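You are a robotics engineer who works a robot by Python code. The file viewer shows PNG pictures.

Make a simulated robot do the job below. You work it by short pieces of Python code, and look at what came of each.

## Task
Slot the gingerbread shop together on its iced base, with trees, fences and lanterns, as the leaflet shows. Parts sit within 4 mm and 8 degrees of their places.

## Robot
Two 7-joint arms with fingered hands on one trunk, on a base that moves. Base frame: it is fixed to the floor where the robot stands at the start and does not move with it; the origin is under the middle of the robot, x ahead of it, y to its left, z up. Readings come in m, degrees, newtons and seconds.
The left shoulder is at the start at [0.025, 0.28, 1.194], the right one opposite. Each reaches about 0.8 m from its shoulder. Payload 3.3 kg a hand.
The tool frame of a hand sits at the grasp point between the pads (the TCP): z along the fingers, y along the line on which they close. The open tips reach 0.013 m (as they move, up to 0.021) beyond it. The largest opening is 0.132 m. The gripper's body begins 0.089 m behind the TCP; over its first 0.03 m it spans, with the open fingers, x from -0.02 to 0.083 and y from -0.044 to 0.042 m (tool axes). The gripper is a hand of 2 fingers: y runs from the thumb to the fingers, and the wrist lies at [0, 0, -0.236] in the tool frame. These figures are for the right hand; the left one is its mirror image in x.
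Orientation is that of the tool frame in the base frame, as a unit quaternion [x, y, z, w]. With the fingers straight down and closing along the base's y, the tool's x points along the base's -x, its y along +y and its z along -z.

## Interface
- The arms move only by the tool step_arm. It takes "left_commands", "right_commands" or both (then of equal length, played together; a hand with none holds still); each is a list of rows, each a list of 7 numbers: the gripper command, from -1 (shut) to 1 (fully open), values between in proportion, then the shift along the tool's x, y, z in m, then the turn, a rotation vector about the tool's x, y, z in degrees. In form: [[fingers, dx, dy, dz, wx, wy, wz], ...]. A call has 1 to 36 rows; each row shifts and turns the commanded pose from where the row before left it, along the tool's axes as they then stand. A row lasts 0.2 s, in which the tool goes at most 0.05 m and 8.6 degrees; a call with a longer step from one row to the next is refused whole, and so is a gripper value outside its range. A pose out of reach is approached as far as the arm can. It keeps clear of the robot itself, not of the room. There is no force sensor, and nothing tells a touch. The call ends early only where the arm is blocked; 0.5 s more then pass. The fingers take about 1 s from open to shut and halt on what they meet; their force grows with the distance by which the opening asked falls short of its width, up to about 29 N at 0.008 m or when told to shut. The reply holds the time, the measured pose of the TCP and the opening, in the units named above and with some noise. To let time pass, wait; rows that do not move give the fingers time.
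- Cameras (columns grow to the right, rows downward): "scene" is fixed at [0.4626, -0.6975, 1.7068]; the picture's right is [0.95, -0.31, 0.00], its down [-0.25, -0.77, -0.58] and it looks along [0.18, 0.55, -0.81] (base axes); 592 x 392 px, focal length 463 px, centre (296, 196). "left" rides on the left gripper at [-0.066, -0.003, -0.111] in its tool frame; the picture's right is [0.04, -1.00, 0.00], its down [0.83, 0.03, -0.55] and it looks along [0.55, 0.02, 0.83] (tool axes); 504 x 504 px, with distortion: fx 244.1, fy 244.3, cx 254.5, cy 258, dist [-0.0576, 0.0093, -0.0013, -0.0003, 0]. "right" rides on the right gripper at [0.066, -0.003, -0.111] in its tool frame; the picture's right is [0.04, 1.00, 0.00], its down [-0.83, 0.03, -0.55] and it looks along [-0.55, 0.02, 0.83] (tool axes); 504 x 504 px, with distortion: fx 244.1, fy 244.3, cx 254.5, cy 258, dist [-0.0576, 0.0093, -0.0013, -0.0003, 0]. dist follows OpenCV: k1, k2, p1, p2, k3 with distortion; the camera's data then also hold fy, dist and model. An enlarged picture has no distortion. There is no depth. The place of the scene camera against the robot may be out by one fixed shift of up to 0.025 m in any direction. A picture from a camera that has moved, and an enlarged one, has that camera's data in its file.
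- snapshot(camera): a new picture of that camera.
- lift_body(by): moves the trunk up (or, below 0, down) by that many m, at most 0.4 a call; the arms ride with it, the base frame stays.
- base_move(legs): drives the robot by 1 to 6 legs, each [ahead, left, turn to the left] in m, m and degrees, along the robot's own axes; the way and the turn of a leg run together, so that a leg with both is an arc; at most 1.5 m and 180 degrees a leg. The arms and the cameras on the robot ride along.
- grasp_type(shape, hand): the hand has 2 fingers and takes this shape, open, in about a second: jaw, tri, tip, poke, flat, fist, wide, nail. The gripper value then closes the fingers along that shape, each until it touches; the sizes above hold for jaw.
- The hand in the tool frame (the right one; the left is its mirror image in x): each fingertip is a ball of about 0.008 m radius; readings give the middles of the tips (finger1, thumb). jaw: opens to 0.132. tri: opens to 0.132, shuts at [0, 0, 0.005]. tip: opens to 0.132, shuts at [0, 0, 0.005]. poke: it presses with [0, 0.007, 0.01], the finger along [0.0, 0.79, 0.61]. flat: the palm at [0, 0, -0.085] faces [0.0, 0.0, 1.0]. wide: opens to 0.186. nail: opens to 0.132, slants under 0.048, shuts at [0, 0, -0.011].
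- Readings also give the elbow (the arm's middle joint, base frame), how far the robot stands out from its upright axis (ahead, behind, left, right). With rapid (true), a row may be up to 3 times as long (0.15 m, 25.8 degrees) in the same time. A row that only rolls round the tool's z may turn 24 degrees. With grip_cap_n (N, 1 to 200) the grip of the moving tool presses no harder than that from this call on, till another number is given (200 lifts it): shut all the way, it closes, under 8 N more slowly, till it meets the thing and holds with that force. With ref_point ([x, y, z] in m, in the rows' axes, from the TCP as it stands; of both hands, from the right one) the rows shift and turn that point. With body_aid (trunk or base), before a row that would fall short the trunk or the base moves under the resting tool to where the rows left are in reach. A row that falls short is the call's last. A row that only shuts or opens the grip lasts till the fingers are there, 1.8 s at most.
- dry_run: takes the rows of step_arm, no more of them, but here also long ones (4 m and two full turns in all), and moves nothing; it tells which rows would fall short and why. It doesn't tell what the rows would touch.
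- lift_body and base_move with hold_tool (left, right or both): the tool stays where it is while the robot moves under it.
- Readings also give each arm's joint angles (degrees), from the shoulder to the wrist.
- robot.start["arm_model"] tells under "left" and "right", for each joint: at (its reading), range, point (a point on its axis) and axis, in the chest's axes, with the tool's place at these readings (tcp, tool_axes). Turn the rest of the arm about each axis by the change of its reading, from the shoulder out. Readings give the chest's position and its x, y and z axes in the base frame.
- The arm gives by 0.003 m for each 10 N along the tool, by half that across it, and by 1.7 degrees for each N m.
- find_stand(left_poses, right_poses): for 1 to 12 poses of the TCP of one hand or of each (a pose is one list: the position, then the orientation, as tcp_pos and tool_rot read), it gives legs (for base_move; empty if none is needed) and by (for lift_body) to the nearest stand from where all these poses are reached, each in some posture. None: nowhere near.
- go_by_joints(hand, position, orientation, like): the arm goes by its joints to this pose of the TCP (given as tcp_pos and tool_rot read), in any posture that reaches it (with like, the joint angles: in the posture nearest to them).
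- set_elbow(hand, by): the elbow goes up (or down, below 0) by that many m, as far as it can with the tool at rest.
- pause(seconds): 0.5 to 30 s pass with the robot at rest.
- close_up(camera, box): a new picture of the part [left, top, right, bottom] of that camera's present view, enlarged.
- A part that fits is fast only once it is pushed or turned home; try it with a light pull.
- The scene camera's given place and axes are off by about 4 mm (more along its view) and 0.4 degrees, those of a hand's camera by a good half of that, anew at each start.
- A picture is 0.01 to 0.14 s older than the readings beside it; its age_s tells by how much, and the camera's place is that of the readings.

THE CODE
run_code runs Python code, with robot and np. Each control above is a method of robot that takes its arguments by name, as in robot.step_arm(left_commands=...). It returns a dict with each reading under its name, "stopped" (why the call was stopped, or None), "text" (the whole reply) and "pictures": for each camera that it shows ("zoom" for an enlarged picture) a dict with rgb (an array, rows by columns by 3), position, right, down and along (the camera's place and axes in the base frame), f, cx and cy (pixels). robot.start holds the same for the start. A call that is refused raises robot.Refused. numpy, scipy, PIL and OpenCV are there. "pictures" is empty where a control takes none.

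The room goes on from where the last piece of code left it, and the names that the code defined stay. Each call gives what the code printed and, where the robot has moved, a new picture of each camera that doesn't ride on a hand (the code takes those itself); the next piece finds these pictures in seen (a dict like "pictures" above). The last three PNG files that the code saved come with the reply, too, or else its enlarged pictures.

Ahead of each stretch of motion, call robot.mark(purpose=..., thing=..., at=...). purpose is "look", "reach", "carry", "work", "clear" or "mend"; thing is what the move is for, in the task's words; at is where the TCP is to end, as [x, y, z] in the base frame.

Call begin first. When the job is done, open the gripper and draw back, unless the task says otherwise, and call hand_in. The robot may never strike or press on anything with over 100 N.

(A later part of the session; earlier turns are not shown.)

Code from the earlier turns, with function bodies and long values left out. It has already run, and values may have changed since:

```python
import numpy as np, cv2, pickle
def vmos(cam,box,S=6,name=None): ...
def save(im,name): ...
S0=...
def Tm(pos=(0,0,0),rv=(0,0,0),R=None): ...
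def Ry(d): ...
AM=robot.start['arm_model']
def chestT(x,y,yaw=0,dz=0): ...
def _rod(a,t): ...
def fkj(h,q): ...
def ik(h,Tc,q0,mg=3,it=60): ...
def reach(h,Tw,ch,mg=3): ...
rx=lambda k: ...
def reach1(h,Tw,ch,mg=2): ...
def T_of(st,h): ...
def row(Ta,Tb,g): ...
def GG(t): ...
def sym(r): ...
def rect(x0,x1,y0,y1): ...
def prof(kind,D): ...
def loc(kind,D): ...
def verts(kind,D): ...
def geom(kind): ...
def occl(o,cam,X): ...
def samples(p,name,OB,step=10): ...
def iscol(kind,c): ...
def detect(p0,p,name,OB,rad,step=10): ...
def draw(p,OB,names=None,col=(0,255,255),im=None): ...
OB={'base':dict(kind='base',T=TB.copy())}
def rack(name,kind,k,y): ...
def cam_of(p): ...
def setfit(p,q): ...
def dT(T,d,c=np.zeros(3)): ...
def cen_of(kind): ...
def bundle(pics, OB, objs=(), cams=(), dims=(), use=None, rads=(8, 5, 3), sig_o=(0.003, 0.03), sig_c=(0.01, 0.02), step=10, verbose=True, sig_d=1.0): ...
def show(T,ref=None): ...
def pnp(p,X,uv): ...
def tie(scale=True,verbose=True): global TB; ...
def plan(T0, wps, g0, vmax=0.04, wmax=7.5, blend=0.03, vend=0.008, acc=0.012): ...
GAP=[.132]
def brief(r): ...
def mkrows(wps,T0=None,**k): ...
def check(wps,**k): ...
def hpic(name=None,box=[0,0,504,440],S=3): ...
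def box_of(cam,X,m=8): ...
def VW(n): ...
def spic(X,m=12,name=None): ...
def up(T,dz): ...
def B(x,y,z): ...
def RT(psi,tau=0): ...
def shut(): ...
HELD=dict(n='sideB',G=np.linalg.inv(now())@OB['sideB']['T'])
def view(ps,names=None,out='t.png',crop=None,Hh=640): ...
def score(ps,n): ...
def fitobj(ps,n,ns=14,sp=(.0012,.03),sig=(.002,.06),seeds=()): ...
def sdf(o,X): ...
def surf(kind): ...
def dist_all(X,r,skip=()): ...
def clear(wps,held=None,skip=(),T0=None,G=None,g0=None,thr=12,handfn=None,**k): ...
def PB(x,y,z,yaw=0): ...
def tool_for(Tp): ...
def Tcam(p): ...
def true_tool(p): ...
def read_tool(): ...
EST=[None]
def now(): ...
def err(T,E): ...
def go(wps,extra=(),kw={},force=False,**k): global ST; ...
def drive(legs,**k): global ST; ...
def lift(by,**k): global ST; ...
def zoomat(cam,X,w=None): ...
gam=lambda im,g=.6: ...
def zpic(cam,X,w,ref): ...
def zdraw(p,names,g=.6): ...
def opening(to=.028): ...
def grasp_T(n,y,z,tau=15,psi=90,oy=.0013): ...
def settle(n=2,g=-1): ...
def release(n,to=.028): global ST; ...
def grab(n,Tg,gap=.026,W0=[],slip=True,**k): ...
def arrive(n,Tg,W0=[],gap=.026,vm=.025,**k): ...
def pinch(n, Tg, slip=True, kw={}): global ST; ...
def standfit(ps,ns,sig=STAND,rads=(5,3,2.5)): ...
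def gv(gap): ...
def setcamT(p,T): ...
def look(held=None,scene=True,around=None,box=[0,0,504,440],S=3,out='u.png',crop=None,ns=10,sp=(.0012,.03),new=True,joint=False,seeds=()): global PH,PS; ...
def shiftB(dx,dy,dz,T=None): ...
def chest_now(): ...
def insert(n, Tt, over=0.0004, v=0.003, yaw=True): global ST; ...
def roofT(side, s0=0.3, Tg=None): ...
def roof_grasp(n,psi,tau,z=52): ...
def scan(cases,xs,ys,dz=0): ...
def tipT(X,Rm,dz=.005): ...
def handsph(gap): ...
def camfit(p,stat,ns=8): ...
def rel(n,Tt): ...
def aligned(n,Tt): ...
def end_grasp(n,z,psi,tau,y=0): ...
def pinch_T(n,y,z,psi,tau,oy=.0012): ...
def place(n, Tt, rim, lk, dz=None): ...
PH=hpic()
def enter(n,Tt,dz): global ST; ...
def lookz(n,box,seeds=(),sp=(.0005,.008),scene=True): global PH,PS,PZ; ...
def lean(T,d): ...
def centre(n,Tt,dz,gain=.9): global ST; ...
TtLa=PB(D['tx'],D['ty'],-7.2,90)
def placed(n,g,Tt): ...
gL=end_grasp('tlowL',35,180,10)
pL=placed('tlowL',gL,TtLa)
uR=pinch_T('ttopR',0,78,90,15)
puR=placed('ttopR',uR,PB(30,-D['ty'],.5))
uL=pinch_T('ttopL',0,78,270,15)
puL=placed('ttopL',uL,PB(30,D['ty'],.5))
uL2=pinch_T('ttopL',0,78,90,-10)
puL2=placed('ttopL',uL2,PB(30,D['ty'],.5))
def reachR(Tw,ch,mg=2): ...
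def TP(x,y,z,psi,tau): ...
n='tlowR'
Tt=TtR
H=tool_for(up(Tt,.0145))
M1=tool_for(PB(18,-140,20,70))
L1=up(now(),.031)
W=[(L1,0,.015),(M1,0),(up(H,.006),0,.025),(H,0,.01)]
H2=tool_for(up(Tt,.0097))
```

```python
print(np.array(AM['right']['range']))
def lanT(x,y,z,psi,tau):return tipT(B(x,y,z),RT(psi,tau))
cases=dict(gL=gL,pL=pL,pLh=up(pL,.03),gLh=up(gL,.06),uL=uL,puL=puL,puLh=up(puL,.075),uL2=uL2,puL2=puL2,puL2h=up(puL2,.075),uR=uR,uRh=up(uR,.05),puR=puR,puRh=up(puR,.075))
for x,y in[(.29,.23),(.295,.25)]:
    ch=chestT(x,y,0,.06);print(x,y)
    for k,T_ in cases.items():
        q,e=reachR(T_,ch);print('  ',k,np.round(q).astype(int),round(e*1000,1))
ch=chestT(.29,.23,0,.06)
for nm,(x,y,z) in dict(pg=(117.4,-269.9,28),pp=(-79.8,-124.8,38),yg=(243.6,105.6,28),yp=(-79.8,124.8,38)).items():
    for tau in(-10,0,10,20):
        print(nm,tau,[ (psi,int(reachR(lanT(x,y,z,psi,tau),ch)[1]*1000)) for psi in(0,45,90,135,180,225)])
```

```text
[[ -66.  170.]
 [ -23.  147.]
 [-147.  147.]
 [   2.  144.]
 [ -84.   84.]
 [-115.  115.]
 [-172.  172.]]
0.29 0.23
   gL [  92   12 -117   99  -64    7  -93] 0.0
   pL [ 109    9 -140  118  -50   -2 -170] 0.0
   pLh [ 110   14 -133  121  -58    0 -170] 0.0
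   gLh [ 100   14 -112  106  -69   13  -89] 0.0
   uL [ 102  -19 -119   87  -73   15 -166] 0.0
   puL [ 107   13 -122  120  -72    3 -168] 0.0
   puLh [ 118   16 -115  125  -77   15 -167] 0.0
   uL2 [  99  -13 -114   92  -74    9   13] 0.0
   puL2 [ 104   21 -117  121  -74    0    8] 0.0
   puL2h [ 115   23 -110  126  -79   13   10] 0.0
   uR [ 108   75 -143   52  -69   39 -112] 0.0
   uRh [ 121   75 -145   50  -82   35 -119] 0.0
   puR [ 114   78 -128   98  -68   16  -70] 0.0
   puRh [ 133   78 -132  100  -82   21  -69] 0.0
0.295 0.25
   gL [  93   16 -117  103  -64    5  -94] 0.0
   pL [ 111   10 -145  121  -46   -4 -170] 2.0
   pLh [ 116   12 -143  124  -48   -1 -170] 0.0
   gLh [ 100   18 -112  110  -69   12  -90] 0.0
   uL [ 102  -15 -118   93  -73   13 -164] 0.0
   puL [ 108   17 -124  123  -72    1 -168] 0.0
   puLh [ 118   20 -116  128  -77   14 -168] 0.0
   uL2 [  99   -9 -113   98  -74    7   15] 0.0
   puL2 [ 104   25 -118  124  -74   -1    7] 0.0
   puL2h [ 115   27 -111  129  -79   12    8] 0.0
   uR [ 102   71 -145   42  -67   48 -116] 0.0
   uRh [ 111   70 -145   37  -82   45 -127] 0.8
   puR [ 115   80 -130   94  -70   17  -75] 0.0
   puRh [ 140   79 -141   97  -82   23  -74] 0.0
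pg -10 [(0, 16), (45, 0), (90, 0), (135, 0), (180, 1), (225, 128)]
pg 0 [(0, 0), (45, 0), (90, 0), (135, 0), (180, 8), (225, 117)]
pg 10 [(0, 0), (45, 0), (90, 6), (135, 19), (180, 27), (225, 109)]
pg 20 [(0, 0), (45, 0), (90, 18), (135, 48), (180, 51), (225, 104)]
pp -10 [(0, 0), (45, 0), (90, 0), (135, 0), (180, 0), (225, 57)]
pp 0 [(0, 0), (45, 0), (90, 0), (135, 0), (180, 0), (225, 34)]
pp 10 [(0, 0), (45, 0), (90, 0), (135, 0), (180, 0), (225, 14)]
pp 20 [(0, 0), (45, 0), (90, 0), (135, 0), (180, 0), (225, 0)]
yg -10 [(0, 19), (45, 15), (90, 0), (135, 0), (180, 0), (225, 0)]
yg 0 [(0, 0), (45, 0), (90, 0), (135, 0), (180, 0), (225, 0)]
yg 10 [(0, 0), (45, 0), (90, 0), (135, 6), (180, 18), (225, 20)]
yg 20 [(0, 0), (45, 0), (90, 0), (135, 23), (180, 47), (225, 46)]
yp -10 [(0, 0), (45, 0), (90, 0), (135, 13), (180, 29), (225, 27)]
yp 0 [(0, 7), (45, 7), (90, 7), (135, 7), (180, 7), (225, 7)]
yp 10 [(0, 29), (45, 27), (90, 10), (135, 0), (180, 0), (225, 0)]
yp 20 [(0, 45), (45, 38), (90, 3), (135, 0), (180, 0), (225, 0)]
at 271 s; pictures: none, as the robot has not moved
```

```python
def marg(T_,ch):
    for mg in(16,12,8,5,2):
        q,e=reachR(T_,ch,mg)
        if e<4e-4:return mg
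    return -int(e*1000)-1
TuL=PB(30,117.7,.5,0);TuR=PB(30,-117.7,.5,0)
print(show(placed('tlowL',end_grasp('tlowL',35,180,10),TtLa)))
for x,y in[(.29,.15),(.29,.18),(.29,.21),(.25,.18)]:
    ch=chestT(x,y,0,.06);print(x,y)
    for tau in(10,15,20):
        g=end_grasp('tlowL',35,180,tau);p=placed('tlowL',g,TtLa)
        print('  low 270 tau',tau,marg(g,ch),marg(p,ch),marg(up(p,.03),ch),end=' |')
    print()
    for psi,tau in[(270,0),(270,8),(270,15),(90,-5),(90,-10)]:
        g=pinch_T('ttopL',0,78,psi,tau);p=placed('ttopL',g,TuL)
        print('  top',psi,tau,marg(g,ch),marg(up(g,.04),ch),marg(p,ch),marg(up(p,.075),ch),end=' |')
    print()
    for psi,tau in[(90,5),(90,10),(90,15)]:
        g=pinch_T('ttopR',0,78,psi,tau);p=placed('ttopR',g,TuR)
        print('  topR',psi,tau,marg(g,ch),marg(up(g,.04),ch),marg(p,ch),marg(up(p,.075),ch),end=' |')
    print()
```

```text
30.0 118.7 32.7 | -180.00 10.00 89.97
0.29 0.15
  low 270 tau 10 16 8 12 |  low 270 tau 15 16 8 12 |  low 270 tau 20 16 8 8 |
  top 270 0 5 5 8 8 |  top 270 8 -12 -9 12 12 |  top 270 15 -32 -30 12 12 |  top 90 -5 -1 2 16 16 |  top 90 -10 -16 -15 16 16 |
  topR 90 5 5 -15 16 8 |  topR 90 10 8 -12 16 12 |  topR 90 15 8 -9 16 12 |
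0.29 0.18
  low 270 tau 10 16 8 8 |  low 270 tau 15 16 8 8 |  low 270 tau 20 16 8 12 |
  top 270 0 8 8 5 5 |  top 270 8 2 2 8 8 |  top 270 15 -17 -15 12 12 |  top 90 -5 5 8 16 16 |  top 90 -10 -1 2 16 16 |
  topR 90 5 5 -13 16 8 |  topR 90 10 8 -9 16 8 |  topR 90 15 8 -5 16 8 |
0.29 0.21
  low 270 tau 10 16 5 5 |  low 270 tau 15 16 5 8 |  low 270 tau 20 16 8 8 |
  top 270 0 12 12 -4 2 |  top 270 8 5 8 5 5 |  top 270 15 -3 2 8 8 |  top 90 -5 12 12 16 16 |  top 90 -10 5 5 16 16 |
  topR 90 5 8 -8 12 5 |  topR 90 10 8 -3 16 5 |  topR 90 15 8 2 16 5 |
0.25 0.18
  low 270 tau 10 16 2 2 |  low 270 tau 15 16 2 5 |  low 270 tau 20 16 2 5 |
  top 270 0 5 8 -6 2 |  top 270 8 -7 -3 2 5 |  top 270 15 -26 -23 5 5 |  top 90 -5 5 5 16 16 |  top 90 -10 -5 -3 16 16 |
  topR 90 5 12 5 16 12 |  topR 90 10 12 5 16 12 |  topR 90 15 12 5 16 12 |
at 271 s; pictures: none, as the robot has not moved
```

```python
OB[n].pop('piv',None)
E1=TP(-25,-62,207,125,3)
robot.mark(purpose='clear',thing='right lower tree half',at=[float(v) for v in E1[:3,3]])
W=[(shiftB(0,-6,45),.062,.02),(TP(18,-128,150,100,6),.062),(TP(0,-108,200,112,4),.062),(E1,.062)]
op=[[gv(g),0,0,0,0,0,0] for g in(.042,.046,.051,.060)]
GAP[0]=.060;clear(W,thr=14)
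rows=op+mkrows(W);print(len(rows),robot.dry_run(right_commands=rows)['text'].split('\n')[0])
```

```text
clear(10 rows): hand-tlowR 6.9@1
14 every row is in reach
at 271 s; pictures: scene
```

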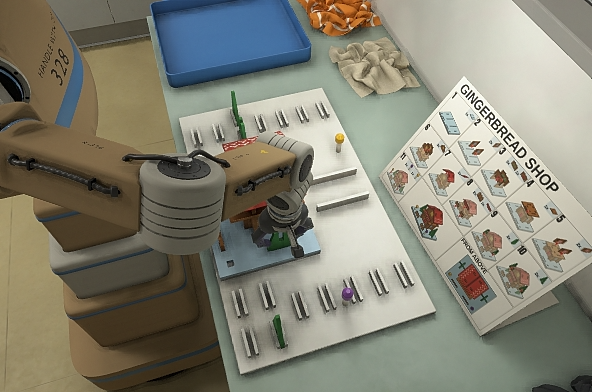

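```python
ST=robot.step_arm(right_commands=rows);EST[0]=E1.copy();GAP[0]=.062;HELD.clear()
print(ST['stopped'],show(read_tool()),np.round(ST['right_joint angles']))
assert not ST['stopped']
bx,by,bh=ST['robot x, y, heading'];print(bx,by,bh)
robot.mark(purpose='reach',thing='left lower tree half',at=[float(v) for v in gL[:3,3]])
drive([[.29-bx,.21-by,0]])
PS=spic(np.vstack([VW('tlowR'),VW('rail'),VW('fenB')]));PS['fit']=dict(S0['fit'])
standfit([PS],['tlowR'])
save(draw(cam_of(PS),OB),'a.png')
```

```text
None -25.0 -63.0 206.1 | -179.80 2.98 -54.73 [ 125.   39. -119.  117.  -70.   23.  -49.]
0.1843 0.082 0.3
base [0.294, 0.2106, 0.2] None tool 80.3 65.3 206.7 | -179.99 2.99 -54.66
  tlowR 30.0 -118.5 -7.2 | 0.22 0.11 89.60 [(107, 0.35)]
at 276 s; pictures: scene, a.png
```

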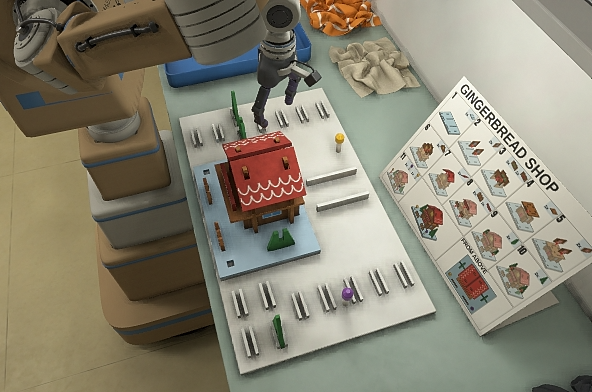

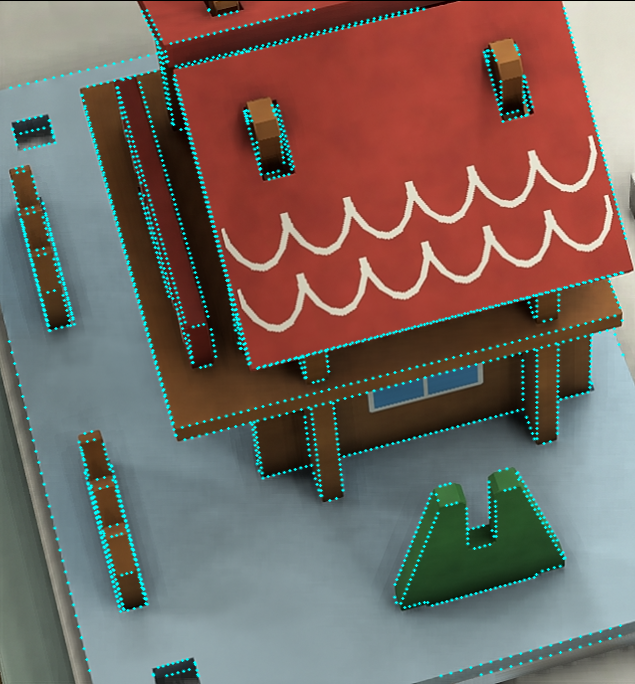

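```python
n='tlowL';TAU=16
gL=end_grasp(n,35,180,TAU);pL=placed(n,gL,TtLa)
robot.mark(purpose='reach',thing='left lower tree half',at=[float(v) for v in gL[:3,3]])
W=[(TP(62,190,150,168,12),.061),(TP(46,209.6,85,180,TAU),.060,.035),(gL,.060,.018)]
clear(W,thr=14);go(W,extra=settle(1,gv(.060)))
look(None,scene=False)
standfit([PH],['tlowL'])
print((np.linalg.inv(now())@end_grasp(n,35,180,TAU))[:3,3]*1000, ST['right_fingertips'])
```

```text
clear(13 rows): hand-tlowL 5.7@13, hand-ttopL 11.3@13
go t 280.1 rows 14 miss [ 0.1  1.9 -0.7] [ 0.09 -0.16 -0.2 ] gap 0.0609 q [95, 4, -126, 91, -55, 19, -93] 
 cam n 821 med 0.62 scores [594, 593, 177] of 1354 sd [0.05 0.06 0.06]
 tool 31.2 211.7 22.3 | -179.94 16.00 -0.23  vs plan [-0.2  2.1 -0.1] [ 0.06  0.   -0.25]
  tlowL 30.2 209.8 -17.4 | -0.00 -0.00 -1.61 [(261, 0.54)]
[ 0.26517518  1.9414073  -0.20905493] [[-0.0001, 0.0374, 0.0048], [0.0006, -0.0398, 0.0055]]
at 280 s; pictures: scene, u.png
```

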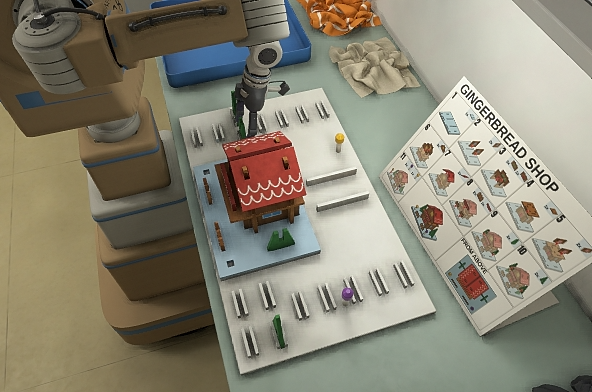

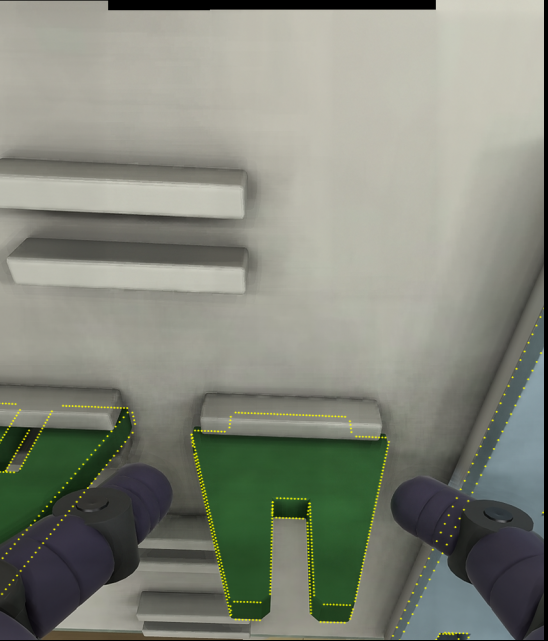

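```python
OB[n]['T']=PB(30.2,209.8,-17.4,-.5)
rows=[[gv(.055),0.0002,0.0022,0,0,0,0],[gv(.051),0,0,0,0,0,0],[gv(.048),0,0,0,0,0,0],[gv(.045),0,0,0,0,0,0]]+shut()
ST=robot.step_arm(right_commands=rows);EST[0]=now()@Tm([.0002,.0022,0]);GAP[0]=0
print(ST['right_finger_gap'],ST['right_fingertips'],ST['stopped'])
HELD.update(n=n,G=np.linalg.inv(now())@OB[n]['T'])
look(n,scene=False,sp=(.001,.02))
Tt=TtLa
H=tool_for(up(Tt,.0145));print(show(H))
L1=up(now(),.031)
M1=tool_for(PB(32,142,20,70))
W=[(L1,0,.015),(M1,0),(up(H,.006),0,.025),(H,0,.01)]
clear(W,held=n,thr=14,blend=.014);check(W,blend=.014)
```

```text
0.0432 [[0.0003, 0.0277, 0.0045], [0.0001, -0.0296, 0.0039]] None
 cam n 654 med 0.56 scores [480, 477] of 1065 sd [0.07 0.1  0.07]
 fit tlowL 28.7 209.3 -16.9 | -0.14 2.07 -0.05  scores [175, 173, 173, 173, 173] of 328  sd [0.12 0.03 0.11 0.07 0.14 0.19] med [0.45]
 slip -1.9 0.3 0.2 | -0.07 2.16 0.39
 tool 31.7 208.8 22.5 | 179.99 15.91 -0.19  vs plan [ 0.3 -0.7  0.3] [-0.07 -0.09  0.06]
30.6 119.4 46.8 | -179.86 13.84 89.89
 clear(18 rows): part-tray 4.1@1, part-base 7.4@18
18 rows: every row is in reach
at 282 s; pictures: scene, u.png
```

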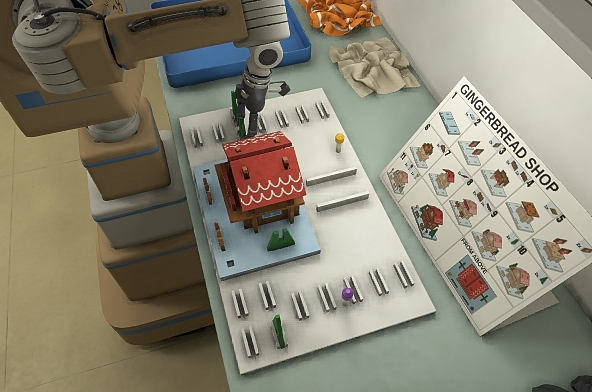

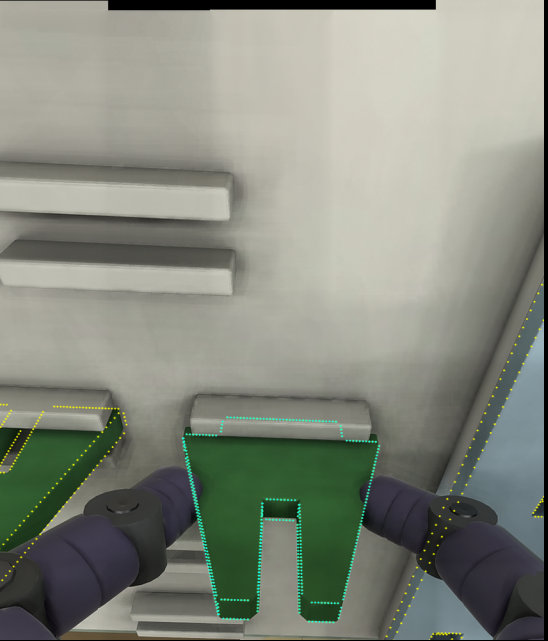

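```python
HELD['G']=np.linalg.inv(now())@(PB(30.0,209.3,-17.2,-.05)@Tm(R=Ry(.5)))
H=tool_for(up(Tt,.015));M1=tool_for(PB(32,142,20,70))
robot.mark(purpose='carry',thing='left lower tree half',at=[float(v) for v in tool_for(Tt)[:3,3]])
W=[(L1,0,.015),(M1,0),(up(H,.006),0,.025),(H,0,.01)]
go(W,extra=settle(2),blend=.014)
look(n,scene=False,sp=(.001,.02));rel(n,Tt)
```

```text
go t 285.9 rows 20 miss [ 0.3  0.8 -1.4] [ 0.11 -0.02  0.13] gap 0.0432 q [109, 1, -136, 116, -56, 3, -163] 
 cam n 942 med 0.61 scores [744, 743] of 1494 sd [0.08 0.09 0.09]
 fit tlowL 30.1 117.5 6.4 | 0.41 -0.42 89.82  scores [182, 180, 179, 178, 175] of 333  sd [0.13 0.03 0.11 0.08 0.12 0.21] med [0.37]
 slip 0.3 0.2 -0.8 | 0.43 -0.50 -0.42
 tool 30.9 118.7 46.9 | 179.97 15.49 90.09  vs plan [ 0.4 -0.5 -0.6] [-0.08 -0.02  0.24]
 rel tlowL [ 0.4 -0.5 13.6] [ 0.42  0.41 -0.18]
at 286 s; pictures: scene, u.png
```

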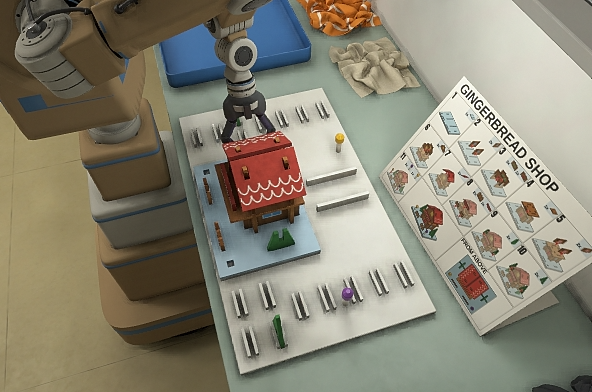

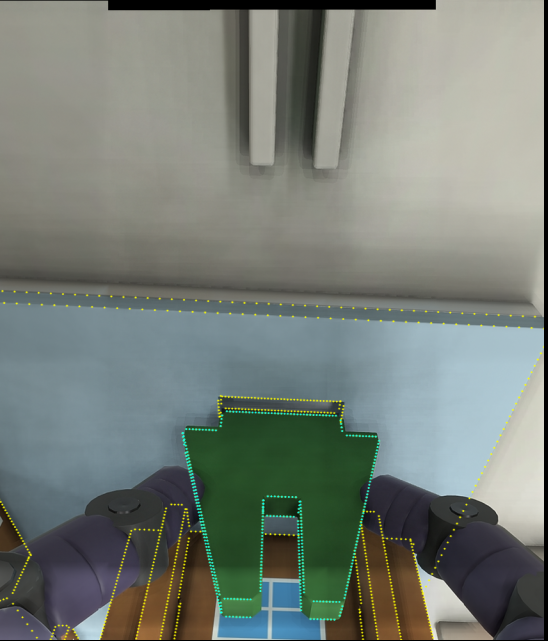

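```python
Tt=PB(30,117.8,-7.2,90)
H2=tool_for(up(Tt,.0097))
go([(H2,0,.004)],extra=settle(2),vend=.003)
look(n,scene=False,sp=(.0008,.012));rel(n,Tt)
save(PH['rgb'][700:1320,400:1150],'a.png')
```

```text
go t 286.5 rows 3 miss [ 0.6  0.5 -0.7] [ 0.26  0.01 -0.32] gap 0.0432 q [108, 0, -136, 115, -56, 2, -163] 
 cam n 947 med 0.60 scores [744, 742, 721, 664] of 1492 sd [0.08 0.08 0.1 ]
 fit tlowL 29.3 118.8 2.3 | -0.02 -0.28 89.77  scores [181, 179, 179, 178, 178] of 333  sd [0.14 0.03 0.11 0.09 0.12 0.21] med [0.42]
 slip 0.1 -0.1 0.0 | -0.06 -0.05 -0.04
 tool 29.7 120.0 42.8 | 179.59 15.69 89.97  vs plan [-0.7  0.8 -0.2] [ 0.22  0.03 -0.19]
 rel tlowL [-0.7  0.9  9.5] [ 0.28 -0.02 -0.23]
at 287 s; pictures: scene, u.png, a.png
```

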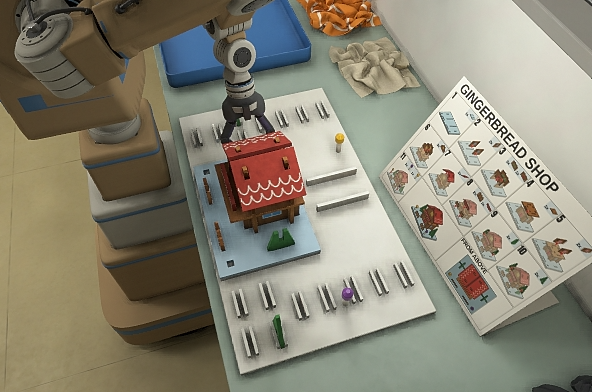

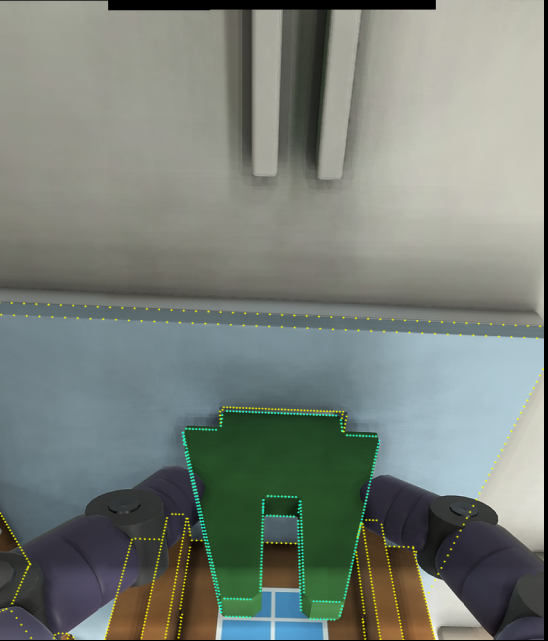

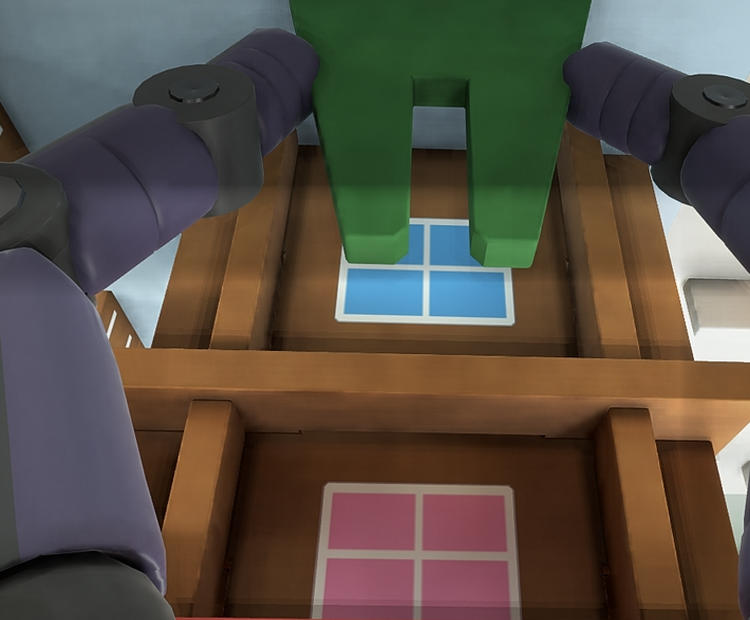

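```python
centre(n,Tt,.0005,gain=.85)
look(n,scene=False,sp=(.0008,.012));rel(n,Tt)
```

```text
cam n 938 med 0.59 scores [728, 714] of 1508 sd [0.08 0.08 0.09]
 fit tlowL 30.0 117.8 2.5 | 0.04 0.18 90.39  scores [179, 177, 176, 175, 175] of 333  sd [0.12 0.03 0.1  0.08 0.11 0.21] med [0.36]
 slip 0.4 -0.1 0.6 | -0.00 0.47 0.17
 tool 30.3 118.5 42.5 | 179.66 15.68 90.44  vs plan [ 0.  -0.6  0.2] [0.01 0.07 0.25]
 rel tlowL [0.  0.1 9.7] [-0.18  0.04  0.39]
at 287 s; pictures: scene, u.png
```

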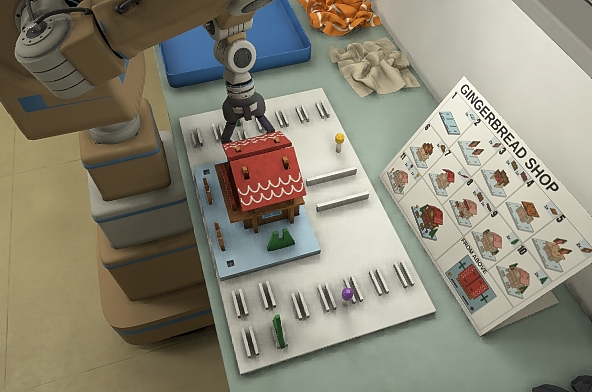

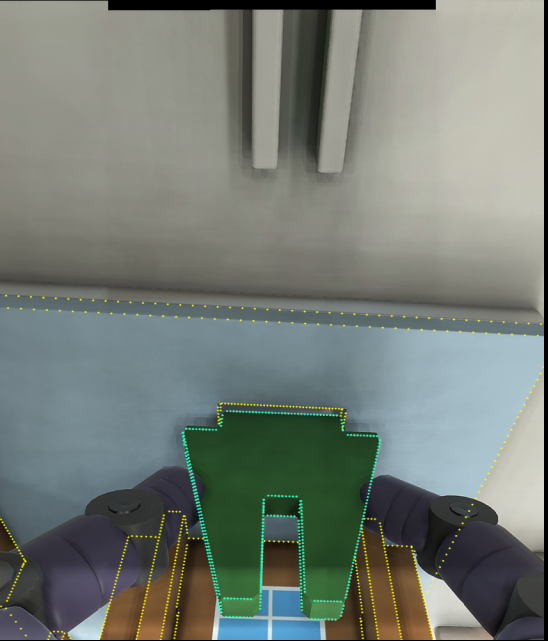

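```python
Tc=place(n,PB(30,117.92,-7.2,90.1),.0077,dict(scene=False,sp=(.0008,.012)))
```

```text
enter rows 5 None
 cam n 919 med 0.54 scores [699, 697] of 1389 sd [0.08 0.08 0.1 ]
 fit tlowL 30.2 118.1 -0.9 | 0.08 0.43 89.84  scores [181, 173, 173, 173, 172] of 333  sd [0.12 0.03 0.1  0.08 0.11 0.22] med [0.36]
 slip -0.2 0.1 -0.0 | -0.06 0.19 -0.08
 tool 30.7 119.2 39.1 | 179.76 15.73 89.99  vs plan [0.3 0.5 0.6] [-0.05  0.1  -0.19]
 rel tlowL [0.2 0.5 6.3] [-0.43  0.08 -0.26]
insert rows 6 None miss [-0.1  0.2  0.9] [ 0.1  -0.06 -0.39] gap 0.0431
 cam n 922 med 0.59 scores [693, 690] of 1429 sd [0.08 0.08 0.11]
 fit tlowL 30.1 117.5 -7.1 | 0.04 0.62 90.14  scores [159, 147, 146, 146, 146] of 301  sd [0.13 0.03 0.1  0.07 0.15 0.21] med [0.47]
 slip -0.1 -0.0 0.1 | -0.06 0.22 0.34
 tool 30.5 118.6 32.8 | 179.78 15.71 89.96  vs plan [ 0.  -0.3  0.4] [ 0.03  0.02 -0.3 ]
 rel tlowL [ 0.1 -0.1  0.1] [-0.62  0.04  0.04]
at 290 s; pictures: scene, u.png
```

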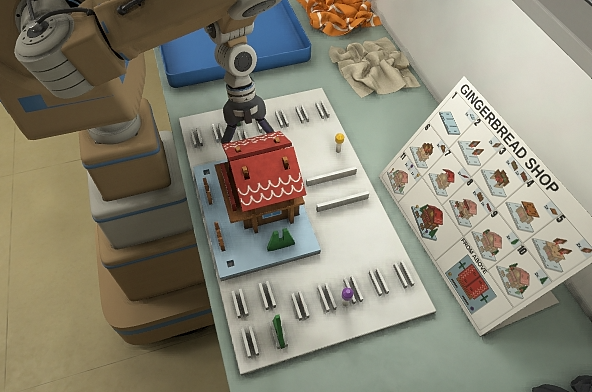

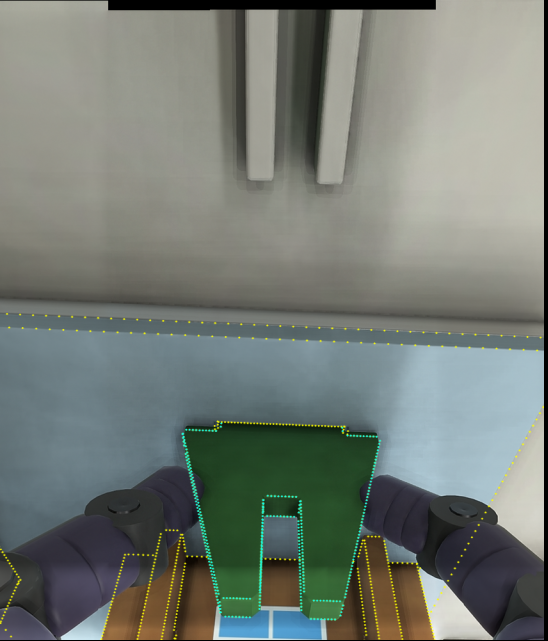

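```python
OB[n].pop('piv',None);OB[n]['T']=PB(30.1,117.6,-7.2,90.1)
n='ttopL';TAU=8
uL=pinch_T(n,0,77,270,TAU)
W=[(shiftB(0,22,34),.058,.022),(TP(29,215,100,270,11),.04),(TP(29,283,102,270,TAU),.028),(shiftB(0,2,20,uL),.026,.025),(uL,.026,.015)]
op=[[gv(g),0,0,0,0,0,0] for g in(.043,.047,.052,.060)]
GAP[0]=.060;clear(W,thr=14,blend=.02)
rows=op+mkrows(W,blend=.02)+settle(1,gv(.026));tx=robot.dry_run(right_commands=rows)['text'];print(len(rows),tx.split('\n')[0])
assert 'fall short' not in tx
robot.mark(purpose='reach',thing='left upper tree half',at=[float(v) for v in uL[:3,3]])
ST=robot.step_arm(right_commands=rows);EST[0]=uL.copy();GAP[0]=.026;HELD.clear()
print(ST['stopped'],err(read_tool(),uL),np.round(ST['right_joint angles']))
look(None,scene=True,around=['ttopL'])
standfit([PH,PS],[n])
print((np.linalg.inv(now())@pinch_T(n,0,77,270,TAU))[:3,3]*1000, ST['right_fingertips'])
```

```text
clear(9 rows): hand-tlowL 6.0@1, hand-ttopL 7.9@9
14 every row is in reach
None [ 0.8  1.9 -0.1] [ 0.31 -0.28  0.18] [ 105.  -16. -120.   95.  -62.   14. -161.]
 cam n 843 med 0.48 scores [672, 669, 655] of 1274 sd [0.12 0.13 0.25]
 tool 28.4 289.4 62.4 | 179.86 7.86 90.25  vs plan [-0.5 -0.9 -1.1] [ 0.14 -0.14  0.27]
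  ttopL 30.5 289.7 -17.4 | 0.00 -0.00 0.96 [(134, 0.6), (103, 0.97)]
[ 0.71055641  0.85121879 -1.22825765] [[0.0001, 0.0209, 0.0054], [0.0006, -0.0207, 0.0047]]
at 294 s; pictures: scene, u.png
```

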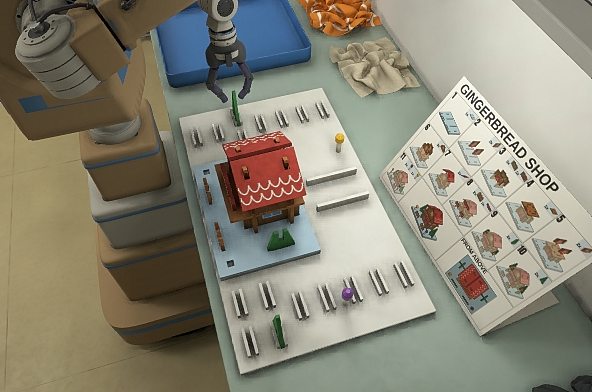

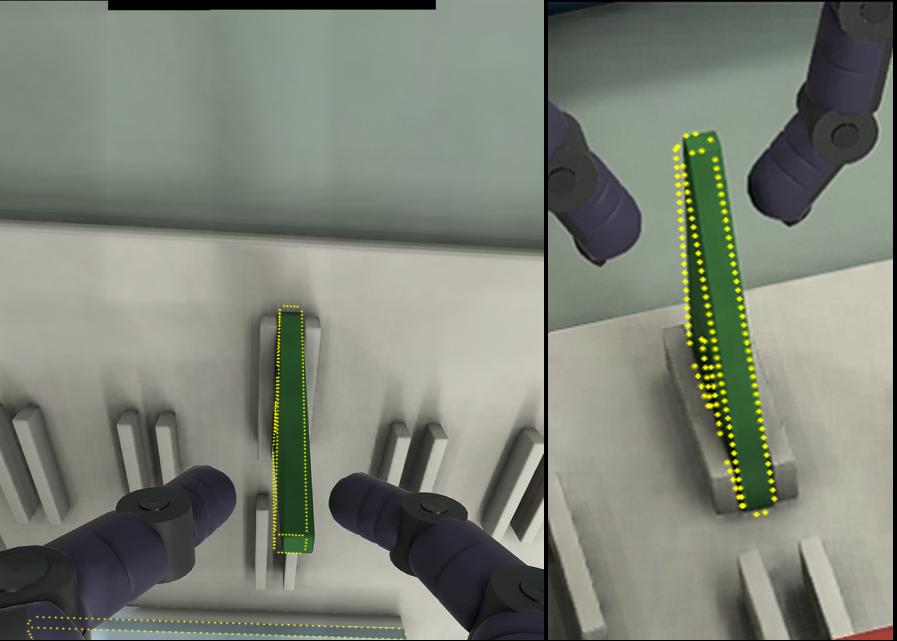

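```python
OB[n]['T']=PB(30.1,289.7,-17.4,0)@Tm(R=Ry(1.0));OB[n]['piv']=np.array([0,0,0.])
fitobj([PS],n,8,(.0005,.015),sig=(.001,.03))
Ts_=OB[n]['T'].copy()
fitobj([PH,PS],n,10,(.001,.015),sig=(.002,.03))
o=bundle([PH,PS],OB,objs=[n],cams=[0],rads=(5,3,2.5),sig_c=(.003,.004),step=6)
TT=true_tool(PH);print(show(OB[n]['T']),'tool',show(TT))
view([PH,PS],[n],'u.png')
print((np.linalg.inv(TT)@pinch_T(n,0,77,270,TAU))[:3,3]*1000)
```

```text
fit ttopL 30.4 291.2 -17.3 | 1.14 0.96 -0.08  scores [96, 96, 95, 95, 95] of 115  sd [0.17 0.8  0.82 0.6  0.15 0.25] med [0.2]
 fit ttopL 30.1 289.8 -17.5 | 0.10 1.23 -0.03  scores [261, 259, 259, 259, 255] of 325  sd [0.05 0.43 0.22 0.3  0.04 0.1 ] med [0.2, 0.24]
 pic 0 n 1024 med 0.40; pic 1 n 114 med 0.22;
30.1 289.8 -17.5 | 0.06 1.23 -0.04 tool 28.4 289.5 62.6 | 179.85 7.83 90.26
[ 0.56706114  2.14581812 -0.95100244]
at 294 s; pictures: u.png
```

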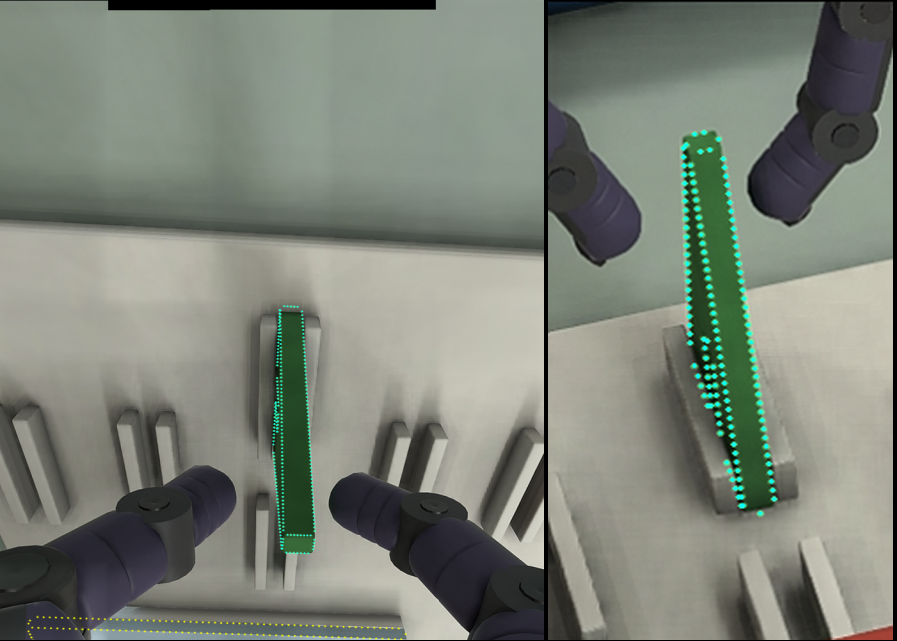

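```python
EST[0]=TT
d=[.0006,.0017,-.0008]
rows=[[gv(.018),*d,0,0,0]]+shut()
ST=robot.step_arm(right_commands=rows);EST[0]=now()@Tm(d);GAP[0]=0
print(ST['right_finger_gap'],ST['right_fingertips'],ST['stopped'])
HELD.update(n=n,G=np.linalg.inv(now())@OB[n]['T'])
look(n,scene=True,sp=(.001,.02),joint=True)
```

```text
0.0032 [[0.0004, 0.0107, 0.0061], [0.0001, -0.0105, 0.0045]] None
 cam n 692 med 0.45 scores [579, 576] of 1045 sd [0.31 0.2  0.4 ]
 fit ttopL 30.1 289.6 -17.3 | 0.29 0.75 -0.07  scores [245, 242, 242, 242, 242] of 326  sd [0.03 0.19 0.24 0.4  0.04 0.11] med [0.21, 0.27]
 pic 0 n 978 med 0.38; pic 1 n 111 med 0.23;
 joint 30.2 290.1 -17.2 | 0.50 0.75 -0.12
 slip -0.5 0.3 0.2 | 0.45 -0.42 -0.06
 tool 30.6 290.3 63.4 | 179.80 7.85 90.23  vs plan [0.5 0.1 0. ] [-0.02 -0.05 -0.02]
at 295 s; pictures: scene, u.png
```

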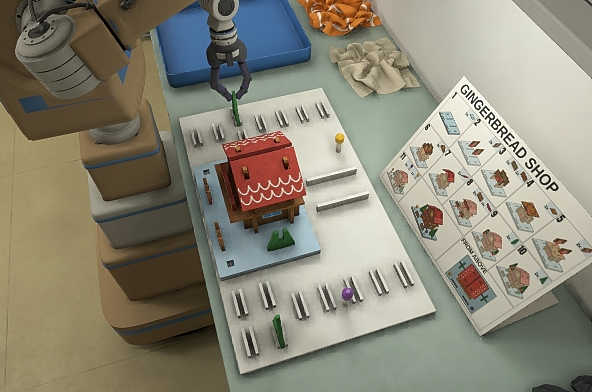

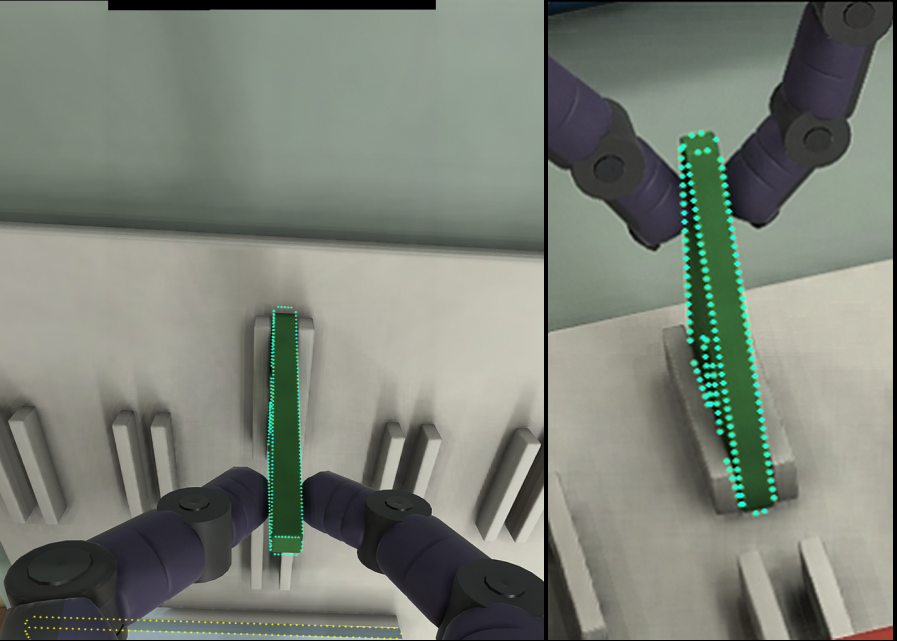

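```python
Tt=PB(30.1,117.6,0.4,0.1)
H=tool_for(up(Tt,.071));print(show(H))
W=[(up(now(),.034),0,.018),(tool_for(PB(30,215,74,0)),0),(tool_for(PB(30.1,140,78,0)),0,.03),(H,0,.015)]
clear(W,held=n,thr=14,blend=.016)
robot.mark(purpose='carry',thing='left upper tree half',at=[float(v) for v in tool_for(Tt)[:3,3]])
go(W,extra=settle(2),blend=.016)
look(n,scene=True,sp=(.001,.025));rel(n,Tt)
```

```text
29.4 118.5 151.9 | 179.04 8.35 90.35
 clear(10 rows): part-tray 3.8@1, part-tlowL 8.6@10, part-roofA 13.5@10, part-floor 12.5@10
go t 297.9 rows 12 miss [-1.1  1.   0.2] [-0.18  0.3  -0.17] gap 0.0045 q [120, 18, -118, 128, -68, 13, -166] 
 cam n 854 med 0.41 scores [694, 693] of 1293 sd [0.13 0.16 0.12]
 fit ttopL 26.9 115.7 72.6 | -1.54 1.63 -0.35  scores [208, 208, 208, 208, 208] of 290  sd [0.03 0.14 0.18 0.14 0.05 0.12] med [0.26, 0.38]
 slip -1.7 -2.2 0.4 | -1.25 1.43 -0.35
 tool 28.2 119.1 152.8 | 179.24 8.63 90.28  vs plan [-1.2  0.7  0.8] [-0.28  0.2  -0.09]
 rel ttopL [-1.9 -0.7 72.2] [-1.53  1.64 -0.43]
at 298 s; pictures: scene, u.png
```

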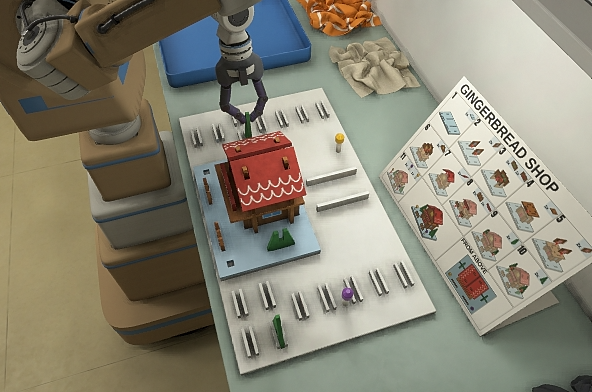

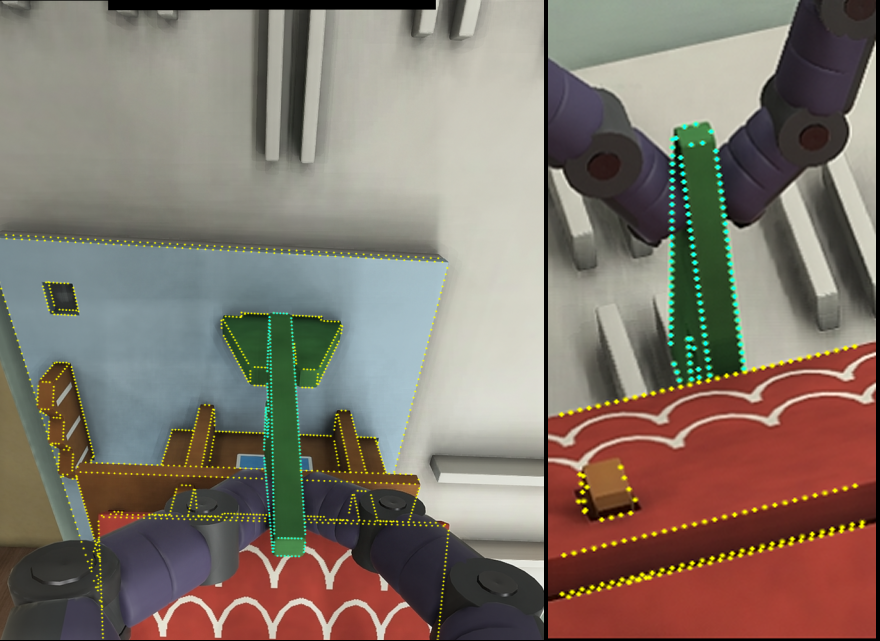

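```python
pz=vmos('right',[215,190,305,400],6);pz['fit']=PH['fit']
save(np.hstack([gam(pz['rgb']),zdraw(pz,[n,'tlowL'])]),'a.png')
ps=spic(VW('ttopR'));ps['fit']=dict(S0['fit'])
im=np.hstack([gam(ps['rgb']),zdraw(ps,['ttopR'])]);save(cv2.resize(im,None,fx=2,fy=2,interpolation=cv2.INTER_CUBIC),'b.png')
pl=vmos('scene',[490,215,570,290],6);save(cv2.resize(pl['rgb'],None,fx=2,fy=2,interpolation=cv2.INTER_CUBIC),'c.png')
```

```text
at 298 s; pictures: a.png, b.png, c.png
```

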